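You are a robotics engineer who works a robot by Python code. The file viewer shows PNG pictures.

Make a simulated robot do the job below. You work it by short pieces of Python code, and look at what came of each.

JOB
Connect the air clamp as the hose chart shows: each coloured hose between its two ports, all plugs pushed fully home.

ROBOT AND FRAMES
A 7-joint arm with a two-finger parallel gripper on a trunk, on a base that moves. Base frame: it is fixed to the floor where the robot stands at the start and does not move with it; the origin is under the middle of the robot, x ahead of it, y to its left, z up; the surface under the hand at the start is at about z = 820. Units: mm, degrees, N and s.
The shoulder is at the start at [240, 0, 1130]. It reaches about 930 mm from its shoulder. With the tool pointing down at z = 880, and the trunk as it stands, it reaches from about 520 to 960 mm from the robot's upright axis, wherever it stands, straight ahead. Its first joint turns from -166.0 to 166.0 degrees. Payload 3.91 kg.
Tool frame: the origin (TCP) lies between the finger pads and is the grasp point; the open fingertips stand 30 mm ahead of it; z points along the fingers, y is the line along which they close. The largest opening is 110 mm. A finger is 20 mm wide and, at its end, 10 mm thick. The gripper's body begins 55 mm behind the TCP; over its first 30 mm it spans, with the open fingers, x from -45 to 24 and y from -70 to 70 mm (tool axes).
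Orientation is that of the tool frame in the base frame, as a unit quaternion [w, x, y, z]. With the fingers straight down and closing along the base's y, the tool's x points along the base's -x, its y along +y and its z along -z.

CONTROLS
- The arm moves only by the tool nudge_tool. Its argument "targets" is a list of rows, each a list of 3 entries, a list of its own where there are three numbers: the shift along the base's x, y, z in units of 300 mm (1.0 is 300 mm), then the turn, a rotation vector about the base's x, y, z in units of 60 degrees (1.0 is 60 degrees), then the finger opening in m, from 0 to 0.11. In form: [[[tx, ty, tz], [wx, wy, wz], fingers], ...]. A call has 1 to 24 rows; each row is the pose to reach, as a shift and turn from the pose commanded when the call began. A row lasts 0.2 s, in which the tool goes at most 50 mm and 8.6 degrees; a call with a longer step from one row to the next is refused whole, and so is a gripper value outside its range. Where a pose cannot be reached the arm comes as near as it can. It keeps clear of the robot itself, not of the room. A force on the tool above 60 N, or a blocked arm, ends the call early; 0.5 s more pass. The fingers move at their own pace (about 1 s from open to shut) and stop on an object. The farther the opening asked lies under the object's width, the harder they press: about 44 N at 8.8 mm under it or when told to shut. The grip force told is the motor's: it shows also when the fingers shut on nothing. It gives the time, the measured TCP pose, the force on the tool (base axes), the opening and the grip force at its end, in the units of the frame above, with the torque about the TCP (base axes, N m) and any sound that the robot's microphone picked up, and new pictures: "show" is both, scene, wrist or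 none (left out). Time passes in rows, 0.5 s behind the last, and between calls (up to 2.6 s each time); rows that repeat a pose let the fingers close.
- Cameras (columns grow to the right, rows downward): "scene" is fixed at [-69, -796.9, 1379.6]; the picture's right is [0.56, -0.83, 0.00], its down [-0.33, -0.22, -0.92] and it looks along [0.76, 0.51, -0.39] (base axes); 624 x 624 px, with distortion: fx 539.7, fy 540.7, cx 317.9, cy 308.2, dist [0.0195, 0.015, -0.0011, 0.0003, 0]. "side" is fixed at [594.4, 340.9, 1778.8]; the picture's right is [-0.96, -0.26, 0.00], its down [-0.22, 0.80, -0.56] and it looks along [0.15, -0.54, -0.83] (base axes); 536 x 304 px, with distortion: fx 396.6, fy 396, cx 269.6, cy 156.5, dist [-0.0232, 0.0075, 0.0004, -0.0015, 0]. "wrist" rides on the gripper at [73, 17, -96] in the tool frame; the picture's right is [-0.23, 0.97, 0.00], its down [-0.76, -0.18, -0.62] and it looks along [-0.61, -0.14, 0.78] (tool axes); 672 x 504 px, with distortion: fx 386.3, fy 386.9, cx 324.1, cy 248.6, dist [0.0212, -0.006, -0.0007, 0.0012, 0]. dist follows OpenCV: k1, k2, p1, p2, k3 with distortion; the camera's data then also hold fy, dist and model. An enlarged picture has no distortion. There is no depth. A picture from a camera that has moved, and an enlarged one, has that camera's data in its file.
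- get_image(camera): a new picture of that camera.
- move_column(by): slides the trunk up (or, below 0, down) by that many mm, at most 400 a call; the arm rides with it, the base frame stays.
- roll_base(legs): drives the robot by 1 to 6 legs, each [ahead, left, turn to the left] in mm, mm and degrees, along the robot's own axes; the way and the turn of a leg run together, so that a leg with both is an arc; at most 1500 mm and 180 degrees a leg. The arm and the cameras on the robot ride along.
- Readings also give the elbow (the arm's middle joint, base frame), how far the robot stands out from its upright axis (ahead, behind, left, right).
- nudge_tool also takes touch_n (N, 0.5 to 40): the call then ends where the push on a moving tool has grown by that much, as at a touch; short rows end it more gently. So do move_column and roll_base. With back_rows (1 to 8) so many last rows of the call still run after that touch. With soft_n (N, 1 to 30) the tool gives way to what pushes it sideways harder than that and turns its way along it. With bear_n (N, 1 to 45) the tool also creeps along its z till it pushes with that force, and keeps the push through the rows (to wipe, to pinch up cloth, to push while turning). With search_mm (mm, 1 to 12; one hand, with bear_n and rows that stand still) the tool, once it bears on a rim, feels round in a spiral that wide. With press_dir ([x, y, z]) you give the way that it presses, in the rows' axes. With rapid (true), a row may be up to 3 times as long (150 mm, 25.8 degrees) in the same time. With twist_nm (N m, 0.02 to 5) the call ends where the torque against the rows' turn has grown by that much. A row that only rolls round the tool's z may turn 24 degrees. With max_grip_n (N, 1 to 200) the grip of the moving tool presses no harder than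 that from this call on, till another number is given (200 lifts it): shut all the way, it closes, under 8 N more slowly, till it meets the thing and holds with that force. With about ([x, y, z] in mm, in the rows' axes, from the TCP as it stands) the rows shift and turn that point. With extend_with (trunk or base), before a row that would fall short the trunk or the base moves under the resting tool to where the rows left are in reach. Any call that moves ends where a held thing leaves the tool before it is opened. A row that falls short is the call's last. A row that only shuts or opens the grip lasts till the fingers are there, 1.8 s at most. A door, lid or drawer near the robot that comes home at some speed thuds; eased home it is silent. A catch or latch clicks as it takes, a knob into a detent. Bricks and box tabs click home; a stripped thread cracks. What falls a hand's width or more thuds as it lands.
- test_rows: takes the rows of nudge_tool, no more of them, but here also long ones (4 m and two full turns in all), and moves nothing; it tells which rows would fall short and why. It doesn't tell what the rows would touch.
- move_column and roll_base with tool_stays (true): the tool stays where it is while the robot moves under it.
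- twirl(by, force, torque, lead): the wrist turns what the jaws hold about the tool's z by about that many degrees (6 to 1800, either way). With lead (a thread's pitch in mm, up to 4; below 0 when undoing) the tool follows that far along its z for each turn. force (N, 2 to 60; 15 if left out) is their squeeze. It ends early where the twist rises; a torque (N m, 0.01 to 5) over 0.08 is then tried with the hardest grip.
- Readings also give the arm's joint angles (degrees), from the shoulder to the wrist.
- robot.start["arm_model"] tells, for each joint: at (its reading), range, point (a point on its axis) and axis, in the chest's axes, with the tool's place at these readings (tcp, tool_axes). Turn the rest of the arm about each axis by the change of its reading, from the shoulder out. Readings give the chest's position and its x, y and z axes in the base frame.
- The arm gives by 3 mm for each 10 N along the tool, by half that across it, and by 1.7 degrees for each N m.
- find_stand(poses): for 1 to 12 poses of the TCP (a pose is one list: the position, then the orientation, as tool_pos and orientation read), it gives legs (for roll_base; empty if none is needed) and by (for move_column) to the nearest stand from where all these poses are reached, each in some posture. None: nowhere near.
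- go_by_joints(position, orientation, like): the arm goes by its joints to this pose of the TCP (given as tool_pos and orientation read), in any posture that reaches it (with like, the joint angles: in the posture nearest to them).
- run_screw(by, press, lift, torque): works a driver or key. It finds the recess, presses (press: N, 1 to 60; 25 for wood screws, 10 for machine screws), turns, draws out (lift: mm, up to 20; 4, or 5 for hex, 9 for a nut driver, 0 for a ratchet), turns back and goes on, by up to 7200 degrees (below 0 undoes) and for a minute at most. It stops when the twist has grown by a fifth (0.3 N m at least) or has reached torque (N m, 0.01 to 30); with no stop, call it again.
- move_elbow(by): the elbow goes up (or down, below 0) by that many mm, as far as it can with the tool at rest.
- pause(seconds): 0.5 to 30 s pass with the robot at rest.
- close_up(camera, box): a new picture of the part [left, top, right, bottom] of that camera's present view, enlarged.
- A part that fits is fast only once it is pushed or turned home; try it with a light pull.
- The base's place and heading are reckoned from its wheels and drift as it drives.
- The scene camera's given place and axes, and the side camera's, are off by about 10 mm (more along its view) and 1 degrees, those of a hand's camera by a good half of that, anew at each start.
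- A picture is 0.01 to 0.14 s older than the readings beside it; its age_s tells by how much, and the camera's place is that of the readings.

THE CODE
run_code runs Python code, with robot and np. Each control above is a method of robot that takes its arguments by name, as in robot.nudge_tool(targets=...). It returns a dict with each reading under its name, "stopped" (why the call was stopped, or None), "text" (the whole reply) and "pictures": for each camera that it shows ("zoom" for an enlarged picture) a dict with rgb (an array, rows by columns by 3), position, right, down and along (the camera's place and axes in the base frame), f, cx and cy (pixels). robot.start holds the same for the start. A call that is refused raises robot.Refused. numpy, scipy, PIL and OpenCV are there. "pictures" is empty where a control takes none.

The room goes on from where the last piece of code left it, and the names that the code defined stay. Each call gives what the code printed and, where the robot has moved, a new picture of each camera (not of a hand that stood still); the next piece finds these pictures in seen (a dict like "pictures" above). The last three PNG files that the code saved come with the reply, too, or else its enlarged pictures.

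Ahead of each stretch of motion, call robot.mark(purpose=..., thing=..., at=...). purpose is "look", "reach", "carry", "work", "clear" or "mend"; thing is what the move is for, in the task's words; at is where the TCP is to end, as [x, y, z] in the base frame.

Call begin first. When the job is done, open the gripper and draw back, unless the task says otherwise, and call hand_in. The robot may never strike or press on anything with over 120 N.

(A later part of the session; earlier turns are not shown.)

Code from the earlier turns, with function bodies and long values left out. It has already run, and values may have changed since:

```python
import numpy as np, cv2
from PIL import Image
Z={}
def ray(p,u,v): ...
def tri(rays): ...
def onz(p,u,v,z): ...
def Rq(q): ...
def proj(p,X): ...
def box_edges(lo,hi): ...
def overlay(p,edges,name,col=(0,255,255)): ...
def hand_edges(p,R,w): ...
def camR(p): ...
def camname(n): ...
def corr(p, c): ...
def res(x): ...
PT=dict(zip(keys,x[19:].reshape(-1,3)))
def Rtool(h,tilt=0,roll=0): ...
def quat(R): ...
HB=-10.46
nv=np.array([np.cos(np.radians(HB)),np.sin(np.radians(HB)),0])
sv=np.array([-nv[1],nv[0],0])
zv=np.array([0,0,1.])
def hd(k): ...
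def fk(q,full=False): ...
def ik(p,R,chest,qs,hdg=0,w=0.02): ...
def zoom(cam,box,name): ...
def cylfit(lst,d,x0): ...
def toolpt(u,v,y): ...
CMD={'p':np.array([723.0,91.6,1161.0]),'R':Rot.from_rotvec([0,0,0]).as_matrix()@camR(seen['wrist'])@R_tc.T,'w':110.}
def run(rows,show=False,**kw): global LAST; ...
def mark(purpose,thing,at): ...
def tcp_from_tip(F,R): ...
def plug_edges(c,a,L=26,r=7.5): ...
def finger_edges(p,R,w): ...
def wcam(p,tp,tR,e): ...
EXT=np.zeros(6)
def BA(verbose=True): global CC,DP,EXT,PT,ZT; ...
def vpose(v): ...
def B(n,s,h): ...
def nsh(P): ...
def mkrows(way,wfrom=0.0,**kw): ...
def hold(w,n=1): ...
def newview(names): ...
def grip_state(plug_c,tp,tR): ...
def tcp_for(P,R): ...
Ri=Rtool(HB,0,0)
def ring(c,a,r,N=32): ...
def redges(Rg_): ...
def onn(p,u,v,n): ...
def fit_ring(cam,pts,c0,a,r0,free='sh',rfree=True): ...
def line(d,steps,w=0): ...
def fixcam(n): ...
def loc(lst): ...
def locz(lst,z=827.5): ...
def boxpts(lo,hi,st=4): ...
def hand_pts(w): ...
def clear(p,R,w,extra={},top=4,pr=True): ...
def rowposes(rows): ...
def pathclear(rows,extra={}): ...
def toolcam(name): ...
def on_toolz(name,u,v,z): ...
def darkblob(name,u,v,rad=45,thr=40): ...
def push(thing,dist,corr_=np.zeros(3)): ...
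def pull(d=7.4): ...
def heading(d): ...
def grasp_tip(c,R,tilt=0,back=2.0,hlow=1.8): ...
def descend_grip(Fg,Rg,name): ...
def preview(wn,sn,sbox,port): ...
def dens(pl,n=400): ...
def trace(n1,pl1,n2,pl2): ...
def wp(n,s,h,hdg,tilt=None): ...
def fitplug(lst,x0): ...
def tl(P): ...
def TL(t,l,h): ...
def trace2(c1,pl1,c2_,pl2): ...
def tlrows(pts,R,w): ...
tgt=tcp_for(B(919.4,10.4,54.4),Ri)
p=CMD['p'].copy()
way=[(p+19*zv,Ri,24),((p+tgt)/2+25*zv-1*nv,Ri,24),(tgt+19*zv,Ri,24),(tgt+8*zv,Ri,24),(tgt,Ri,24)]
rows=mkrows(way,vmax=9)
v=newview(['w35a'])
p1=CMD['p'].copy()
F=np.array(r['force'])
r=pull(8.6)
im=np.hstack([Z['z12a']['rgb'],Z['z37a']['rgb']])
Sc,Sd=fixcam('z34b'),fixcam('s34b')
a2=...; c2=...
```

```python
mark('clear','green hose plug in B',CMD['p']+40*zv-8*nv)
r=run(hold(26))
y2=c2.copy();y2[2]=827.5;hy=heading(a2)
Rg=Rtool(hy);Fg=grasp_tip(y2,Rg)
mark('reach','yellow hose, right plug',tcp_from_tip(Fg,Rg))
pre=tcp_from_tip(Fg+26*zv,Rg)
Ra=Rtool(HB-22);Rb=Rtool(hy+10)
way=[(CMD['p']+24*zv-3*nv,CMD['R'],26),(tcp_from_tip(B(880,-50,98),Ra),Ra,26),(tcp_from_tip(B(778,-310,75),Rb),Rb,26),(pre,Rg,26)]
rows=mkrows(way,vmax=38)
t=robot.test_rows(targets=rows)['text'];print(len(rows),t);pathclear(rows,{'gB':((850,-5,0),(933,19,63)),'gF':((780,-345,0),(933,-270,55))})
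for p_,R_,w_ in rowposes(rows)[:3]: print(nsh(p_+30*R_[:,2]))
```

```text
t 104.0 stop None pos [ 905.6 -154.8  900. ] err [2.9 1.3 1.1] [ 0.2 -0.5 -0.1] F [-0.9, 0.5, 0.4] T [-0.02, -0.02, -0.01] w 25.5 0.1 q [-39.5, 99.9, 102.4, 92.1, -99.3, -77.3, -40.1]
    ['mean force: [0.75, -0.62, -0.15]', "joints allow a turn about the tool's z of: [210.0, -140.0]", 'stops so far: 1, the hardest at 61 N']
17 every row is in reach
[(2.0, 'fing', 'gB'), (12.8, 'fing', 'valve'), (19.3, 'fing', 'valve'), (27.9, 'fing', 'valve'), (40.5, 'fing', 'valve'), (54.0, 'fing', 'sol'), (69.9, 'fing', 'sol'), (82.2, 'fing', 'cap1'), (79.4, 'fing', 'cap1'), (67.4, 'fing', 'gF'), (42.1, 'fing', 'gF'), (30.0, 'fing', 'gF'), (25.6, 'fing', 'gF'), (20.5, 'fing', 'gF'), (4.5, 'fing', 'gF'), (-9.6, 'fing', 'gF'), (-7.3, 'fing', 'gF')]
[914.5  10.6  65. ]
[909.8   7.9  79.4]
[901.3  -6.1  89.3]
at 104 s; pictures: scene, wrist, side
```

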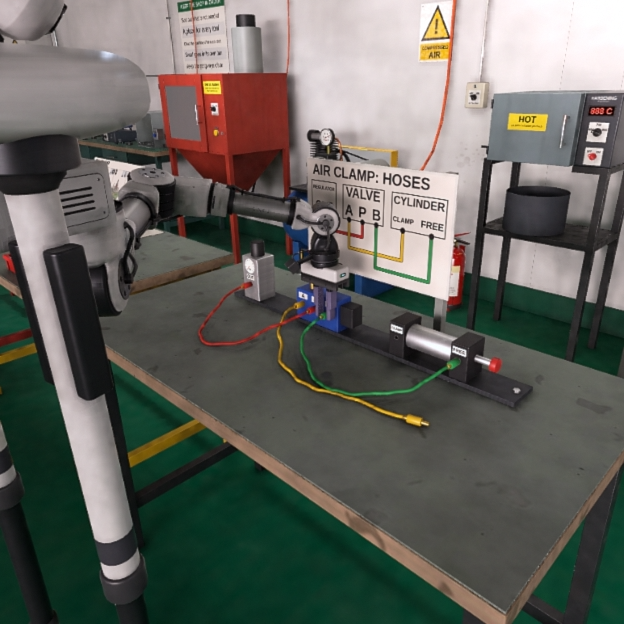

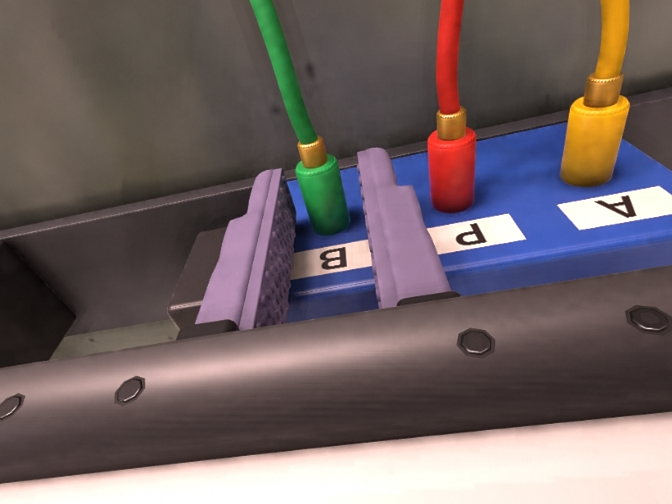

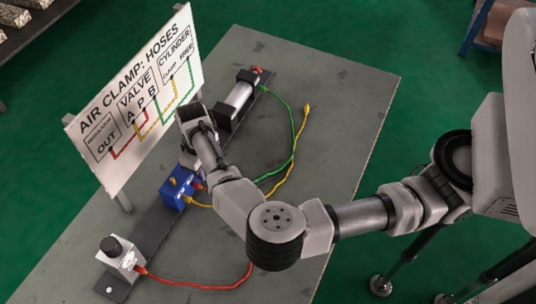

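```python
G=trace('z37b',[(620,265),(570,295),(520,328),(460,339),(400,344),(320,346),(240,332)],'s37b',[(272,41),(295,58),(318,82),(325,115),(329,150),(325,182),(305,208),(275,222)])
Gd=dens(G,100)
def hoseclear(rows,H):
    out=[]
    for p_,R_,w_ in rowposes(rows):
        Q=p_+np.vstack(list(hand_pts(max(w_,13)).values()))@R_.T
        out.append(round(float(np.min(np.linalg.norm(Q[:,None]-H[None],axis=2)))-3.5))
    return out
print(hoseclear(rows,Gd))
zoom('wrist',[255,125,425,265],'w38a');zoom('scene',[295,295,345,345],'z38a')
im=np.hstack([Z['w35a']['rgb'][:,100:450],Z['w38a']['rgb'][:,100:450]]);Image.fromarray(im).save('o1.png')
```

```text
[ 872.2 -329.3   51.7] 0.1
[ 839.9 -320.9   44.3] 0.2
[ 812.5 -310.6   33.1] 0.1
[ 793.9 -287.3   25.1] 0.0
[ 777.7 -261.6   18.6] 0.1
[ 756.8 -226.    11.9] 0.1
[ 741.2 -184.1    9.8] 0.1
[236, 239, 227, 208, 188, 168, 146, 125, 108, 90, 71, 58, 50, 40, 32, 26, 31]
at 104 s; pictures: w38a.png, z38a.png, o1.png
```

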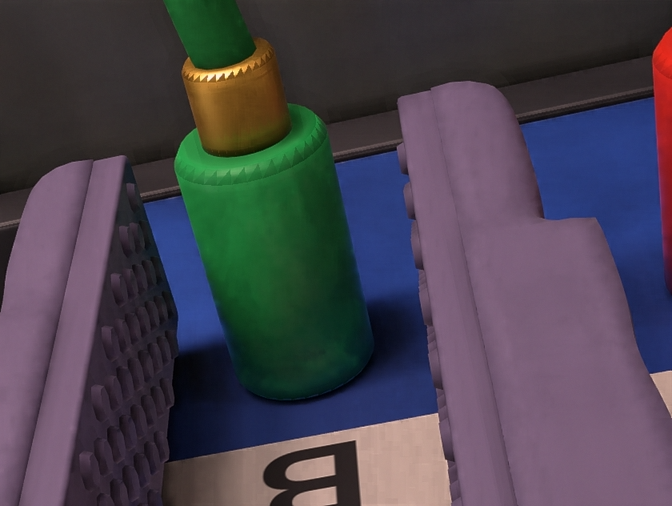

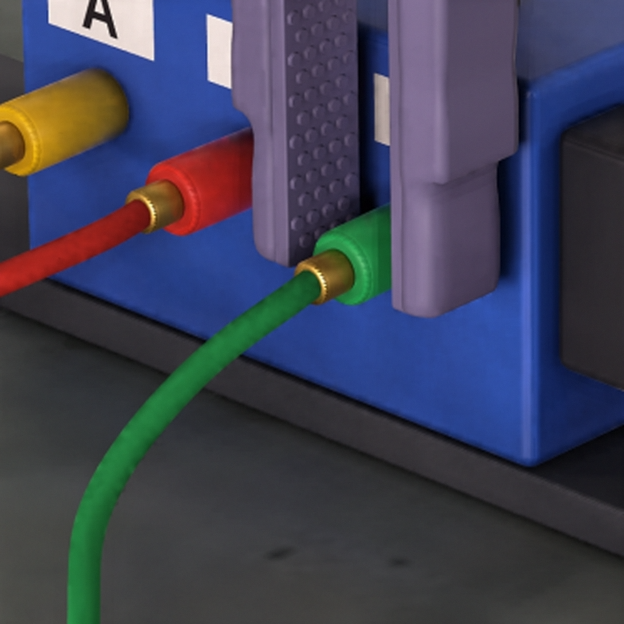

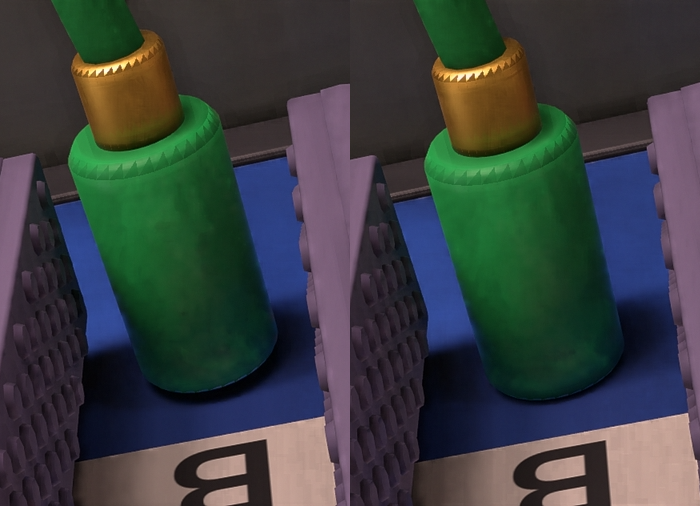

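```python
r=run(rows)
zoom('wrist',[250,95,420,245],'w39a');v=newview(['w39a'])
W=wcam(Z['w39a'],*vpose(v),EXT)
overlay(W,plug_edges(y2,a2*[1,1,0],L=24.5),'o1')
zoom('scene',[285,290,345,340],'z39a')
```

```text
t 107.9 stop None pos [ 690.8 -483.   879.5] err [ 0.1 -1.   1.7] [ 0.3 -0.3 -0.1] F [-0.1, 0.0, 0.0] T [-0.01, 0.02, -0.01] w 25.5 0.1 q [-1.7, 96.0, 100.9, 102.2, -93.4, -78.5, -14.5]
    ["joints allow a turn about the tool's z of: [180.0, -170.0]", 'stops so far: 1, the hardest at 61 N']
at 108 s; pictures: scene, wrist, side, w39a.png, o1.png, z39a.png
```

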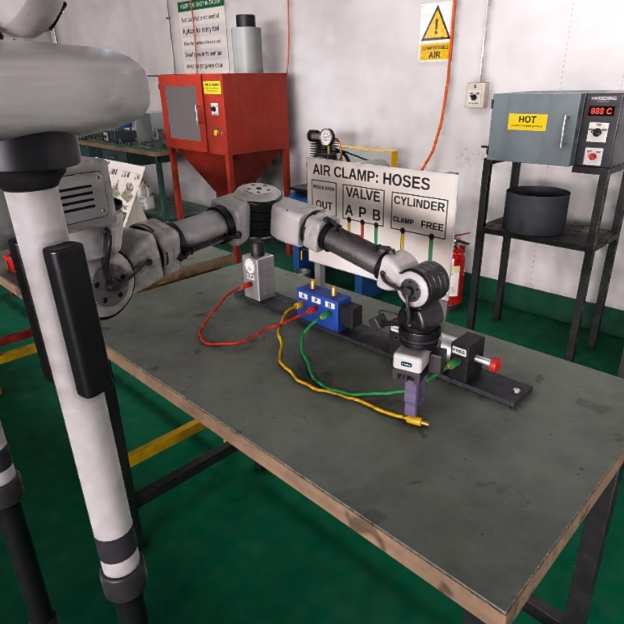

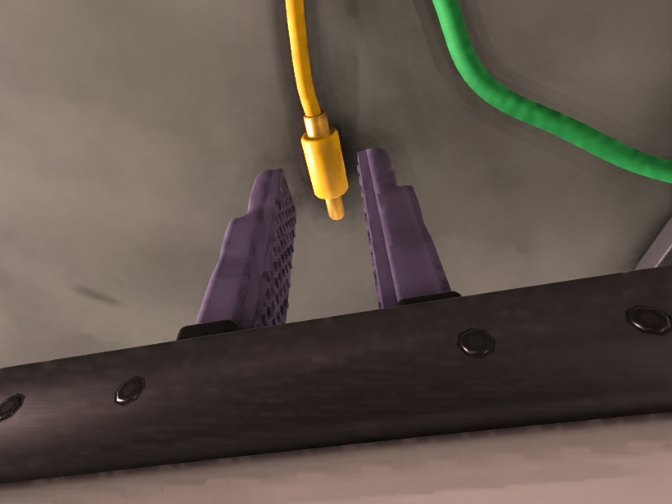

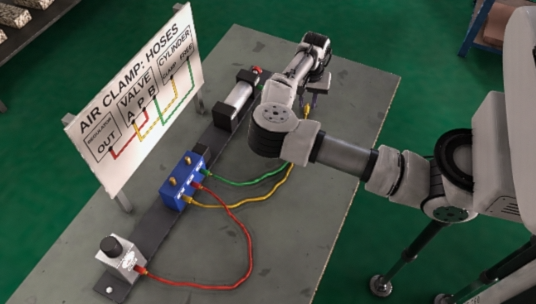

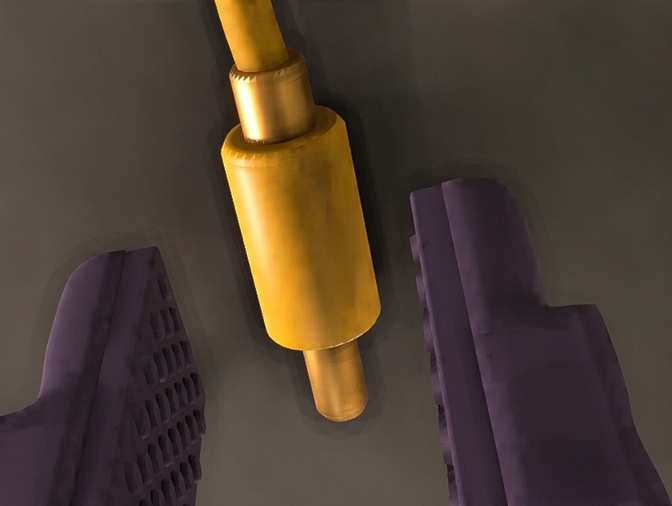

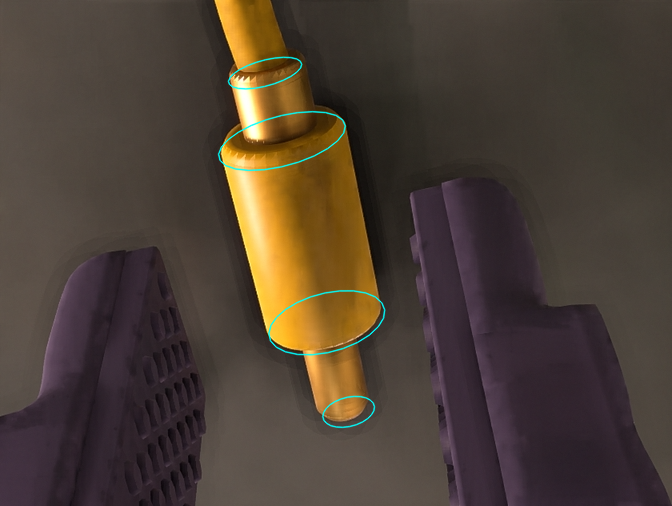

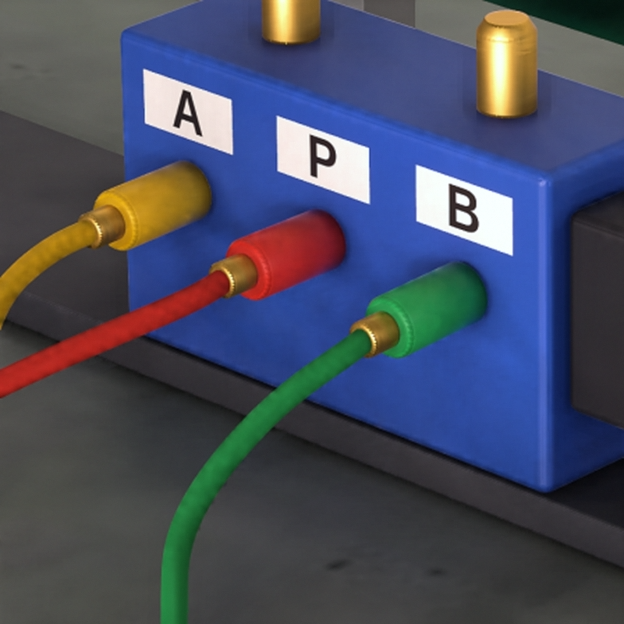

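```python
y2=y2+0.5*Rg[:,0]-0.2*Rg[:,1]
Rg=Rtool(hy-1.5);Fg=grasp_tip(y2,Rg,hlow=1.5)
r,v=descend_grip(Fg,Rg,'w40a')
if v is not None:
    tp,tR=vpose(v);INH=grip_state(y2,tp,tR);print(INH)
    im=np.hstack([Z['w13a']['rgb'][:,120:430],Z['w40a']['rgb'][:,120:430]]);Image.fromarray(im).save('o2.png')
```

```text
t 109.4 stop None pos [ 691.8 -482.2  851.9] err [ 1.3 -0.7  0.4] [ 0.3 -0.3 -0. ] F [0.8, 0.2, -0.3] T [-0.02, 0.01, -0.02] w 25.5 0.0 q [-1.2, 94.1, 103.3, 101.7, -91.2, -76.6, -13.2]
    ["joints allow a turn about the tool's z of: [180.0, -160.0]", 'stops so far: 1, the hardest at 61 N']
t 110.2 stop None pos [ 691.9 -482.2  851.9] err [ 1.4 -0.7  0.4] [ 0.3 -0.3 -0. ] F [-0.2, -0.1, 0.5] T [-0.02, -0.01, -0.02] w 13.6 44.1 q [-1.2, 94.1, 103.3, 101.6, -91.2, -76.5, -13.2]
    ['mean force: [0.01, 0.06, 0.16]', "joints allow a turn about the tool's z of: [180.0, -160.0]", 'stops so far: 1, the hardest at 61 N']
[-2.1  0.  24. ]
at 110 s; pictures: scene, wrist, side, w40a.png, o2.png
```

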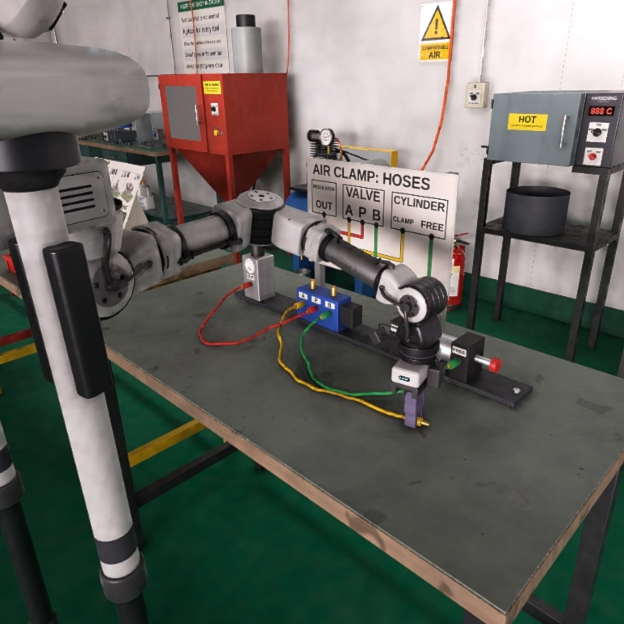

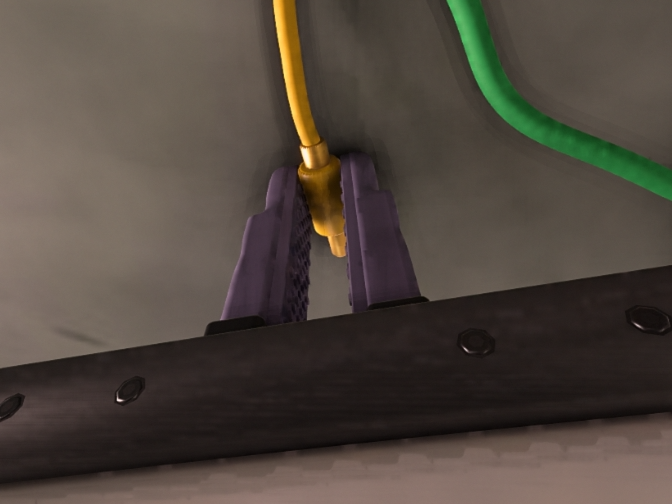

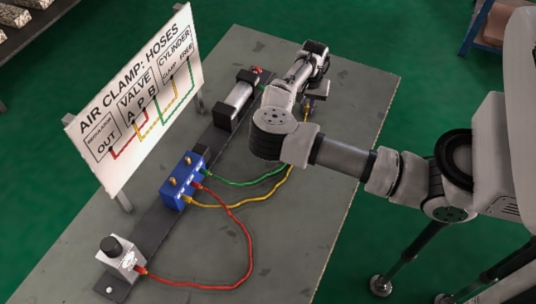

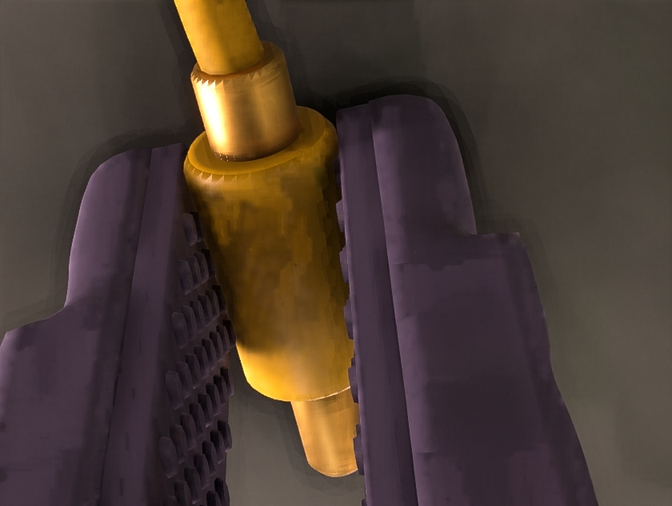

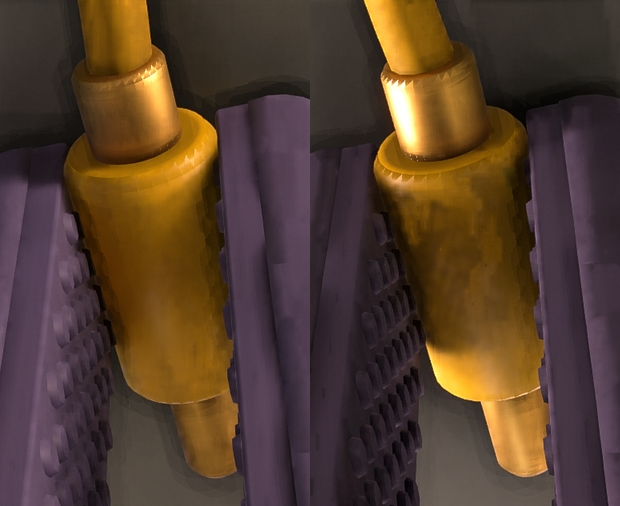

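```python
INH=np.array([-1.8,0,24.4])
port=PT['CLAMP'];pn=nsh(port);print(pn)
mark('carry','yellow hose, right plug to CLAMP',tcp_for(port-12*nv,Ri))
way=[wp(730,-338,16,-72),wp(700,-295,42,-58),wp(725,-235,90,-34)]
rows=mkrows(way,vmax=24,wmax=7)
t=robot.test_rows(targets=rows)['text'];print(len(rows),t,hoseclear(rows,Gd))
if t.startswith('every'):
    r=run(rows)
    zoom('scene',[260,320,440,440],'z41a')
```

```text
[ 932.9 -184.4   54.4]
9 every row is in reach [39, 52, 61, 67, 66, 64, 64, 68, 71]
t 112.5 stop None pos [ 670.5 -361.1  934.1] err [ 1.5  0.4 -0.3] [-0.1 -0.1  0. ] F [0.5, -0.2, -0.5] T [0.01, -0.01, -0.01] w 13.6 43.8 q [-22.2, 103.8, 94.5, 123.0, -99.1, -78.8, -55.1]
    ["joints allow a turn about the tool's z of: [220.0, -120.0]", 'stops so far: 1, the hardest at 61 N']
at 112 s; pictures: scene, wrist, side, z41a.png
```

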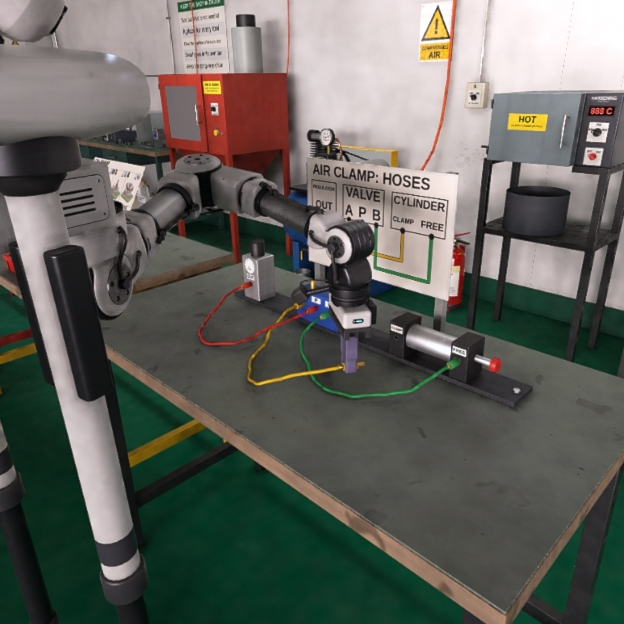

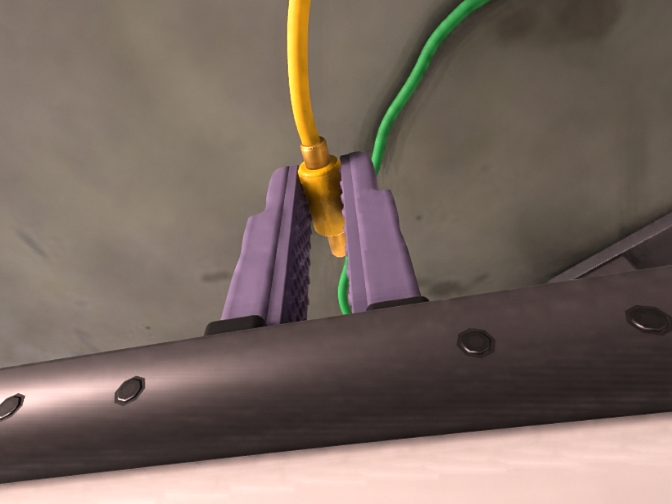

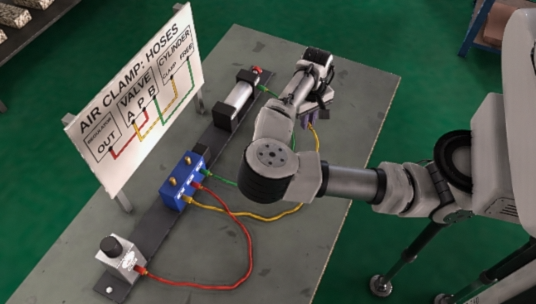

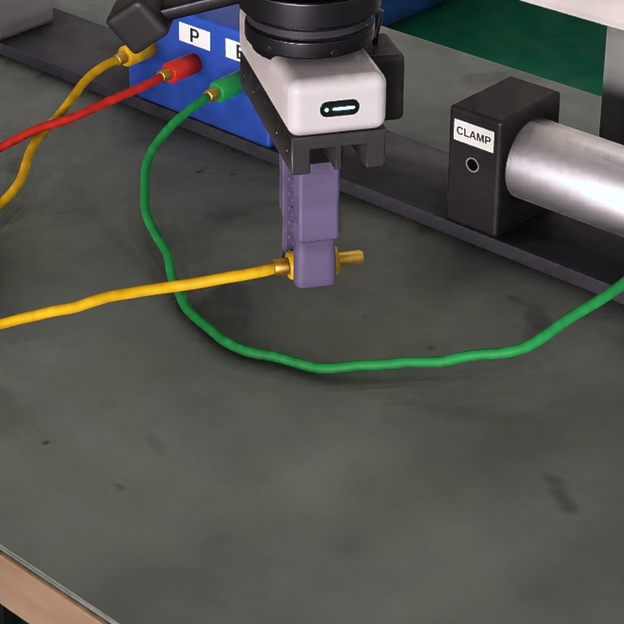

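```python
way=[wp(800,-196,84,-13),wp(866,pn[1]-.5,60,-1),wp(895.5,pn[1],54.3,0)]
rows=mkrows(way,vmax=24,wmax=7)
t=robot.test_rows(targets=rows)['text'];print(len(rows),t,hoseclear(rows,Gd));pathclear(rows)
if t.startswith('every'):
    r=run(rows)
    v,W=preview('w42a','z42a',[360,310,420,370],port)
```

```text
9 every row is in reach [69, 67, 67, 71, 78, 88, 103, 109, 107]
[(84.3, 'fing', 'table'), (83.3, 'fing', 'table'), (81.3, 'fing', 'table'), (78.6, 'fing', 'table'), (72.2, 'fing', 'table'), (62.0, 'fing', 'table'), (53.8, 'fing', 'table'), (37.5, 'fing', 'cap1'), (28.8, 'fing', 'cap1')]
t 114.8 stop None pos [ 846.1 -344.7  897.5] err [ 0.7 -1.1 -1.2] [ 0.3 -0.  -0.3] F [0.0, 0.0, -0.1] T [-0.01, -0.01, -0.03] w 13.6 43.8 q [-19.4, 99.5, 101.8, 93.4, -98.7, -78.2, -61.3]
    ["joints allow a turn about the tool's z of: [230.0, -110.0]", 'stops so far: 1, the hardest at 61 N']
plug [ 895.5 -184.3   54.3] port [ 932.9 -184.4   54.4]
at 115 s; pictures: scene, wrist, side, o1.png, o2.png, o3.png
```

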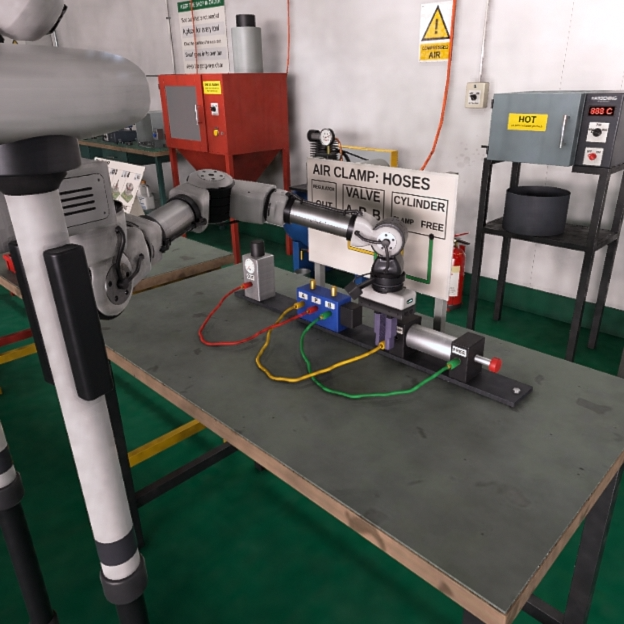

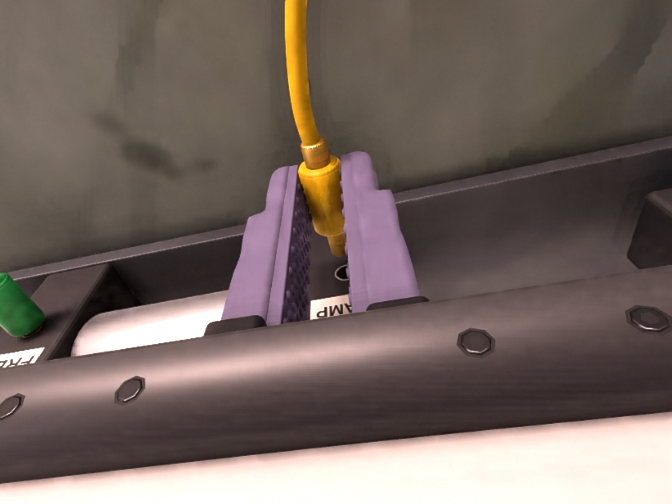

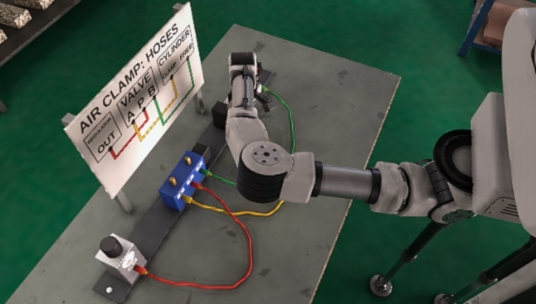

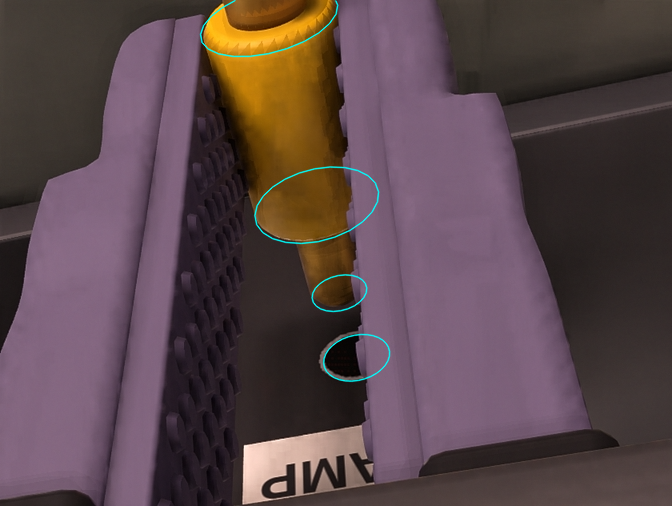

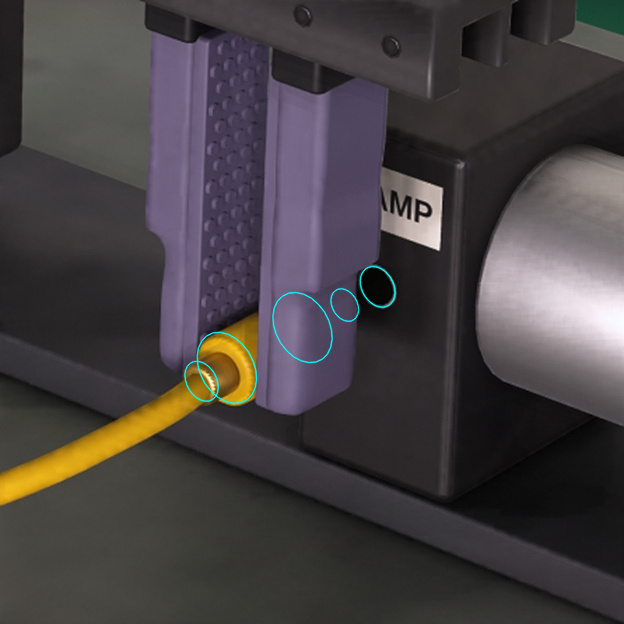

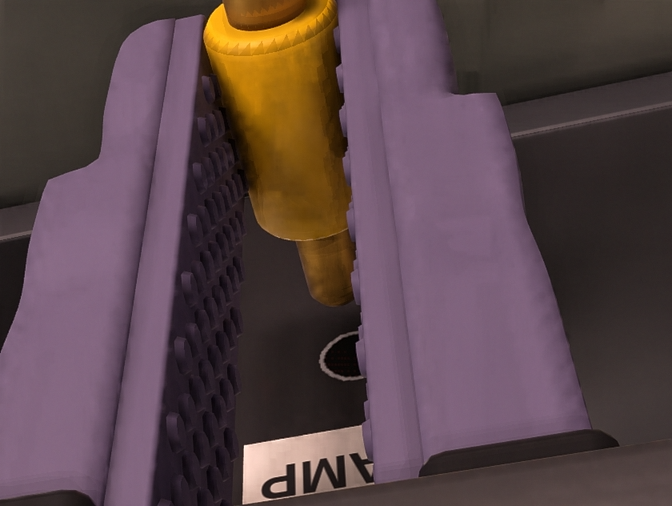

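```python
r=push('yellow hose, push plug into CLAMP',25.7,-0.4*sv+0.2*zv)
if 'snap' in r['text'] and not r['stopped']:
    r=pull(8.6)
zoom('scene',[430,340,480,390],'z43a');zoom('scene',[365,315,425,375],'z43b')
Sc=fixcam('z43a');S7=fixcam('z7a')
print(nsh(onz(S7,232,337,874.3)),nsh(onz(Sc,210,345,874.3)))
overlay(Sc,plug_edges(B(916.3,-334.1,54.2),nv,L=24.5),'o1')
```

```text
t 117.1 stop None pos [ 870.6 -348.6  899.8] err [-4.7  0.9  0.9] [0.3 1.1 0. ] F [-16.5, 5.6, 0.5] T [0.14, 0.28, 0.06] w 13.6 43.7 q [-16.8, 97.9, 101.2, 85.9, -99.7, -80.4, -57.0]
    ["joints allow a turn about the tool's z of: [230.0, -130.0]", 'heard: snap', 'stops so far: 1, the hardest at 61 N']
went [25.7 -0.3  1.1] F n,s,z -17.242475845989308 2.511379441756129 0.5
t 117.9 stop None pos [ 868.5 -348.2  899.1] err [ 1.7 -0.2  0.2] [ 0.1 -0.1  0.2] F [5.3, -0.2, -0.7] T [-0.03, -0.09, 0.0] w 13.6 44.0 q [-17.4, 99.1, 101.9, 87.7, -99.6, -78.7, -58.1]
    ['mean force: [4.42, -0.62, -0.03]', "joints allow a turn about the tool's z of: [230.0, -120.0]", 'stops so far: 1, the hardest at 61 N']
pull F n,s,z 4.4591083687574775 0.1927499823009945 -0.03
[ 897.5 -334.2   54.3] [ 893.1 -333.1   54.3]
at 118 s; pictures: scene, wrist, side, z43a.png, z43b.png, o1.png
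```

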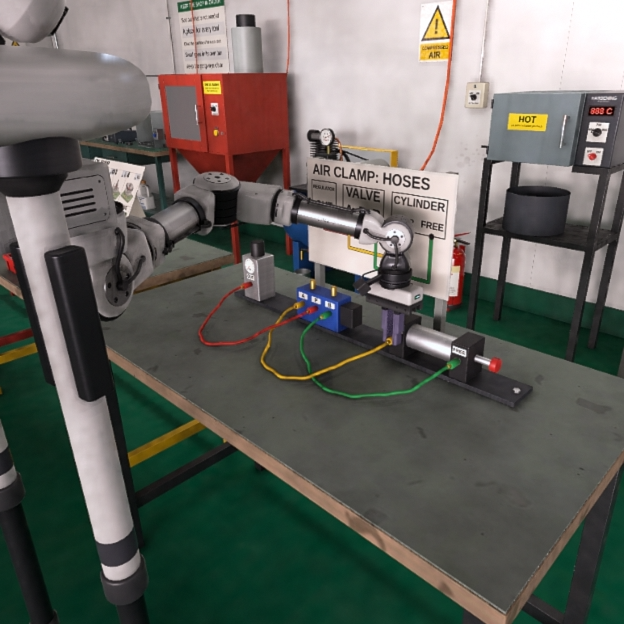

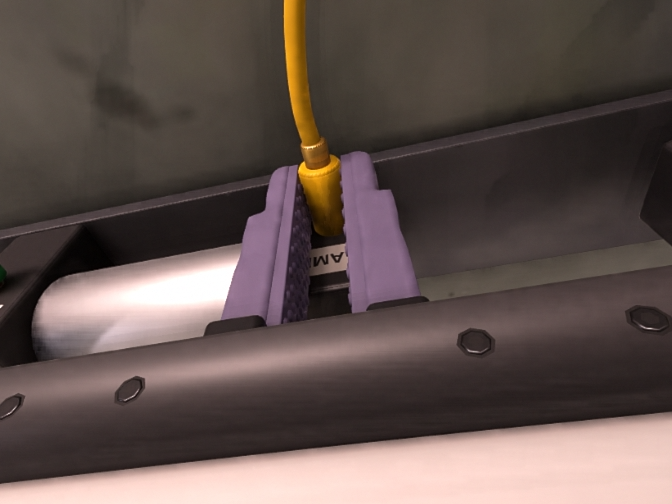

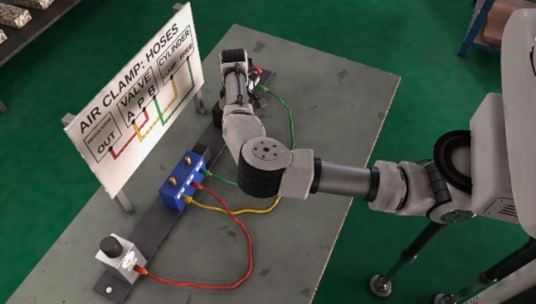

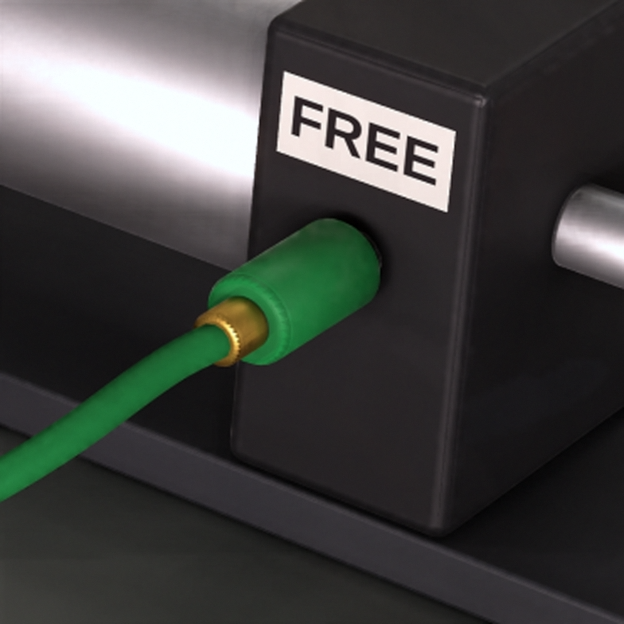

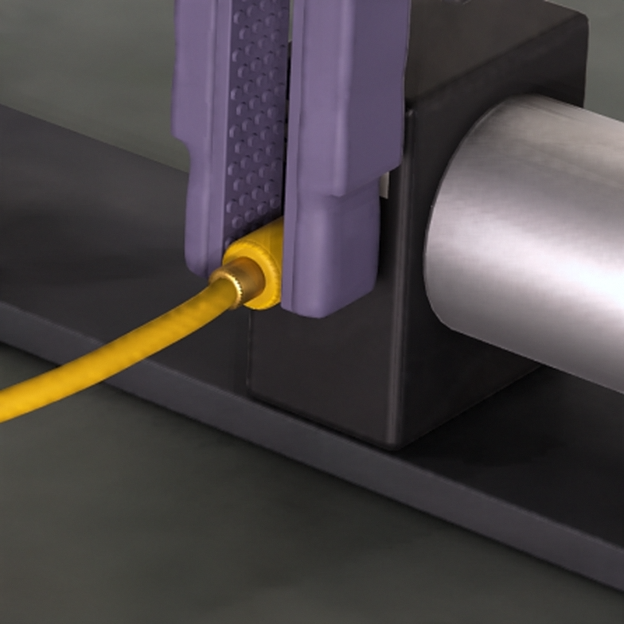

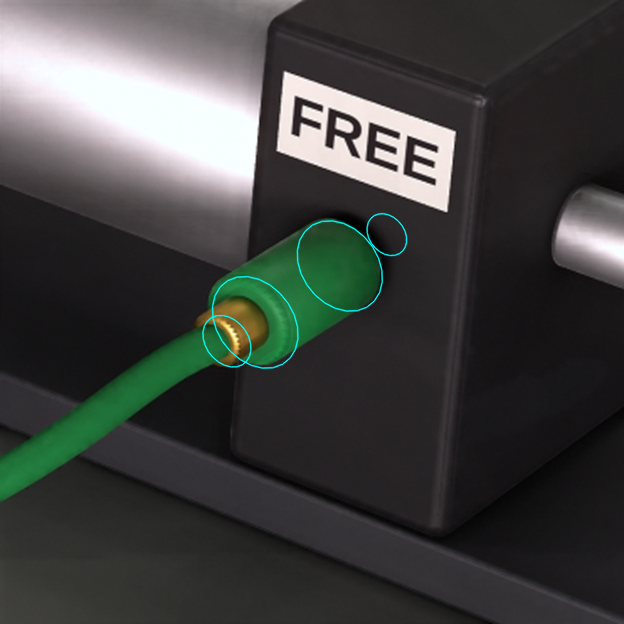

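```python
mark('clear','yellow hose plug in CLAMP',CMD['p']+24*zv)
r=run(hold(26))
tgt=tcp_for(B(915.4,-334.2,54.2),Ri)
mark('mend','green hose, plug in FREE: press it home again',tgt)
p=CMD['p'].copy()
way=[(p+21*zv-1*nv,Ri,26),((p+tgt)/2+34*zv-5*nv,Ri,26),(tgt+24*zv-1*nv,Ri,26),(tgt+10*zv,Ri,26),(tgt,Ri,26)]
rows=mkrows(way,vmax=16)
for p_,R_,w_ in rowposes(rows): print(nsh(p_+30*R_[:,2]),end=' ')
pathclear(rows)
r=run(rows)
zoom('wrist',[255,125,425,265],'w44a');v=newview(['w44a'])
overlay(wcam(Z['w44a'],*vpose(v),EXT),plug_edges(B(915.4,-334.2,54.2),nv,L=24.5),'o1')
```

```text
t 119.1 stop None pos [ 868.6 -348.3  899.1] err [ 1.8 -0.3  0.2] [ 0.1 -0.1  0.2] F [-0.9, -0.1, 0.2] T [-0.03, 0.01, 0.03] w 25.7 0.1 q [-17.4, 99.0, 101.9, 87.6, -99.6, -78.7, -58.1]
    ['mean force: [0.05, 0.6, 0.0]', "joints allow a turn about the tool's z of: [230.0, -130.0]", 'stops so far: 1, the hardest at 61 N']
[ 915.5 -184.7   56.4] [ 914.8 -184.8   68.2] [ 913.8 -187.5   73.1] [ 912.6 -197.5   76.7] [ 911.5 -212.5   79.4] [ 910.5 -230.    81.4] [ 909.8 -247.3   82.5] [ 909.6 -262.2   82.7] [ 910.  -278.2   82.3] [ 910.6 -296.    81.3] [ 911.4 -312.9   79.6] [ 912.1 -326.3   77.1] [ 912.6 -333.6   73.9] [ 913.3 -334.2   64.4] [ 913.6 -334.2   53.4] [ 913.6 -334.2   48.6] [(7.0, 'fing', 'cap1'), (8.2, 'fing', 'cap1'), (9.2, 'fing', 'cap1'), (10.4, 'fing', 'cap1'), (11.5, 'fing', 'cap1'), (13.2, 'fing', 'cap1'), (18.3, 'fing', 'barrel'), (18.5, 'fing', 'barrel'), (18.1, 'fing', 'barrel'), (12.4, 'fing', 'cap2'), (11.6, 'fing', 'cap2'), (10.9, 'fing', 'cap2'), (10.4, 'fing', 'cap2'), (9.2, 'fing', 'cap2'), (8.9, 'fing', 'cap2'), (8.9, 'fing', 'cap2')]
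t 122.9 stop None pos [ 837.8 -495.3  899.6] err [ 0.1 -0.8  1. ] [ 0.1 -0.1  0.2] F [-0.7, 0.0, 0.2] T [0.02, -0.01, -0.03] w 25.7 0.1 q [3.2, 97.2, 102.2, 73.3, -100.4, -80.6, -64.7]
    ["joints allow a turn about the tool's z of: [230.0, -110.0]", 'stops so far: 1, the hardest at 61 N']
at 123 s; pictures: scene, wrist, side, w44a.png, o1.png
```

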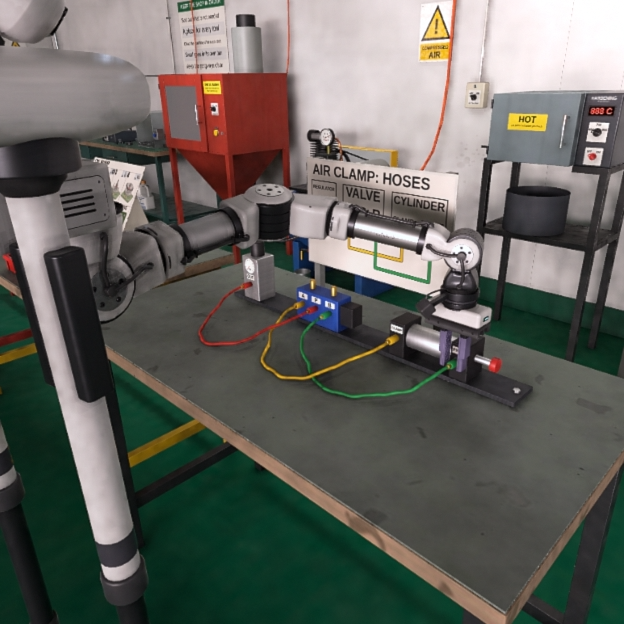

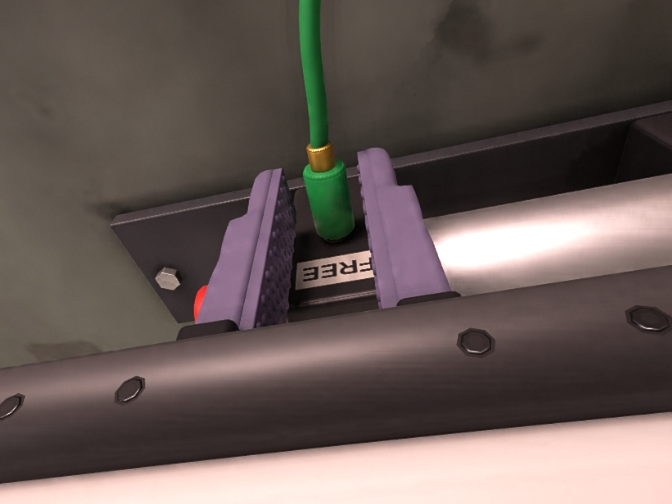

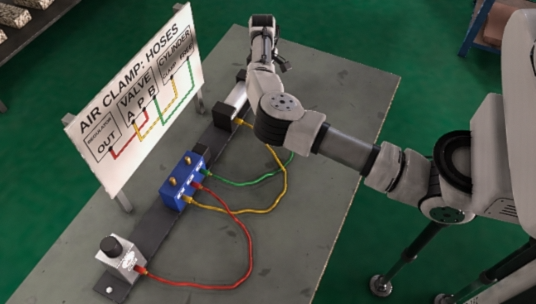

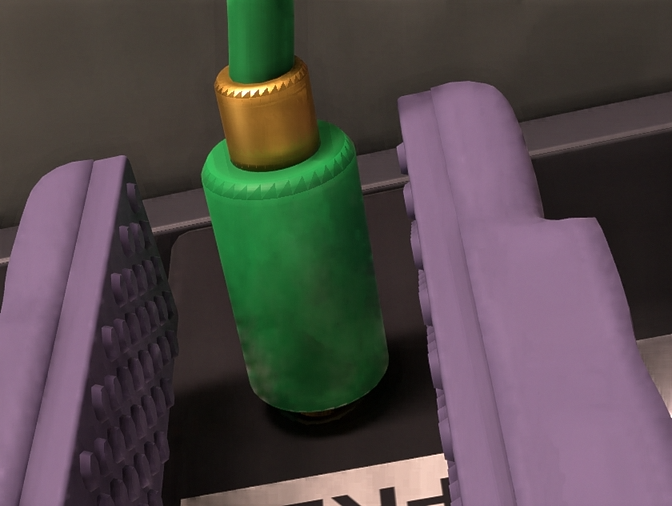

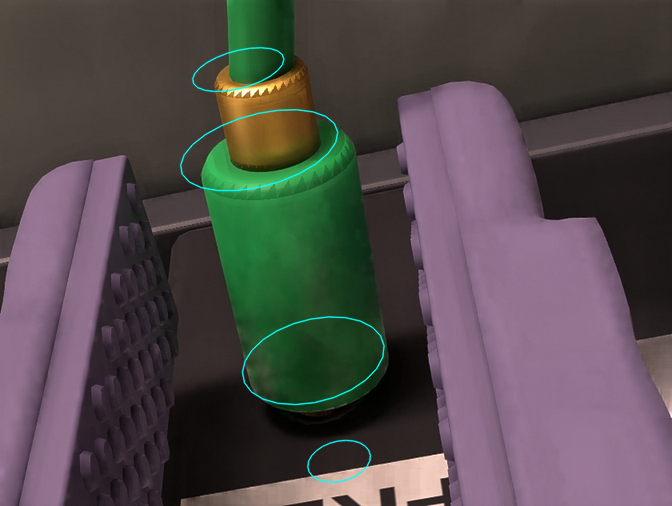

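```python
r=run(hold(0))
p1=CMD['p'].copy()
r=run(line(nv,[3,5.5,7.5,9.3,10.8]),touch_n=24)
F=np.array(r['force']);print('went',nsh(np.array(r['tool_pos']))-nsh(p1),'F',F@nv,F@sv,F[2])
zoom('scene',[430,340,480,390],'z45a')
if 'snap' in r['text'] and not r['stopped'] and F@nv<-14:
    mark('work','green hose, light pull at FREE',CMD['p']-8.6*nv)
    r=pull(8.6)
zoom('wrist',[255,125,425,265],'w45a')
```

```text
t 123.7 stop None pos [ 837.7 -495.1  899.9] err [-0.  -0.6  1.3] [ 0.1 -0.1 -0.3] F [0.1, 0.6, -0.9] T [-0.01, 0.0, -0.01] w 13.5 43.9 q [3.1, 97.2, 102.1, 73.4, -100.4, -80.6, -64.2]
    ['mean force: [-0.27, -0.09, 0.34]', "joints allow a turn about the tool's z of: [230.0, -110.0]", 'stops so far: 1, the hardest at 61 N']
t 125.1 stop None pos [ 841.7 -495.3  900.5] err [-6.7  1.2  1.9] [ 0.4  0.8 -0.3] F [-17.3, 7.7, 3.6] T [0.12, 0.36, 0.1] w 13.5 44.0 q [4.1, 96.6, 101.9, 70.8, -101.0, -81.9, -62.5]
    ["joints allow a turn about the tool's z of: [230.0, -110.0]", 'stops so far: 1, the hardest at 61 N']
went [ 4.  -0.1  1.9] F -18.410434343265784 4.431242183891534 3.6
at 125 s; pictures: scene, wrist, side, z45a.png, w45a.png
```

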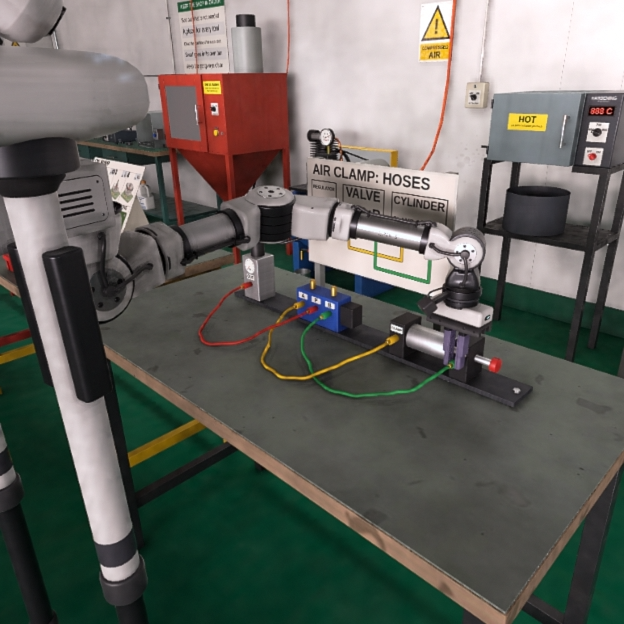

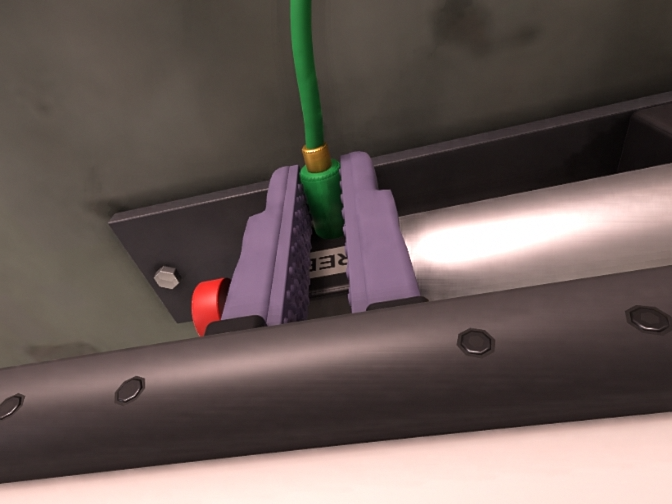

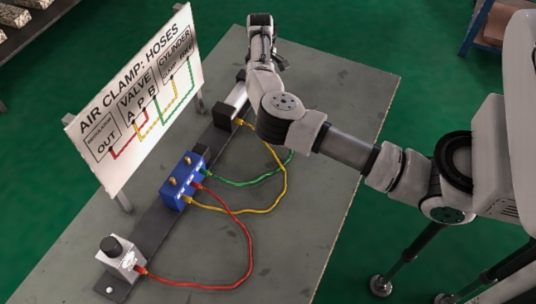

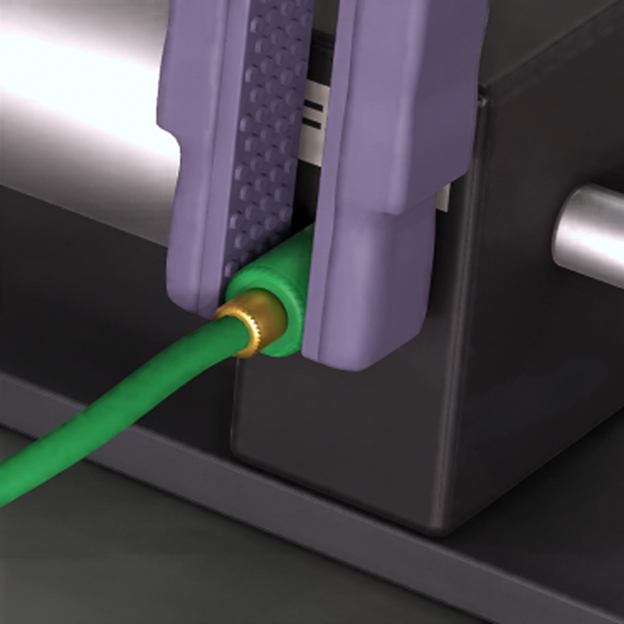

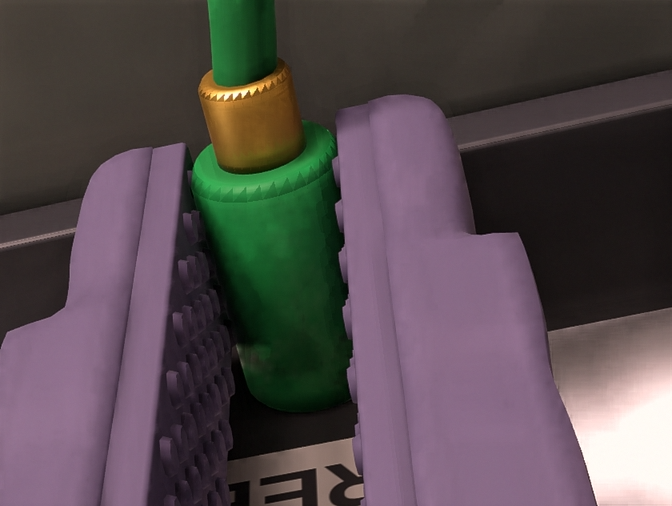

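```python
mark('work','green hose, light pull at FREE',CMD['p']-10*nv)
r=pull(10.0)
zoom('scene',[430,340,480,390],'z46a')
im=np.hstack([Z['z7a']['rgb'][150:450,150:450],Z['z45a']['rgb'][150:450,150:450],Z['z46a']['rgb'][150:450,150:450]]);Image.fromarray(im).save('o1.png')
```

```text
t 126.0 stop None pos [ 840.7 -494.2  899.8] err [2.2 0.5 1.2] [-0.2 -0.6 -0.3] F [4.8, -2.1, 1.1] T [-0.08, -0.11, -0.06] w 13.4 44.7 q [3.1, 96.8, 101.7, 73.1, -99.7, -80.7, -64.0]
    ['mean force: [3.3, -2.91, 0.99]', "joints allow a turn about the tool's z of: [230.0, -110.0]", 'stops so far: 1, the hardest at 61 N']
pull F n,s,z 3.773467950291796 -2.262529475635761 0.99
at 126 s; pictures: scene, wrist, side, z46a.png, o1.png
```

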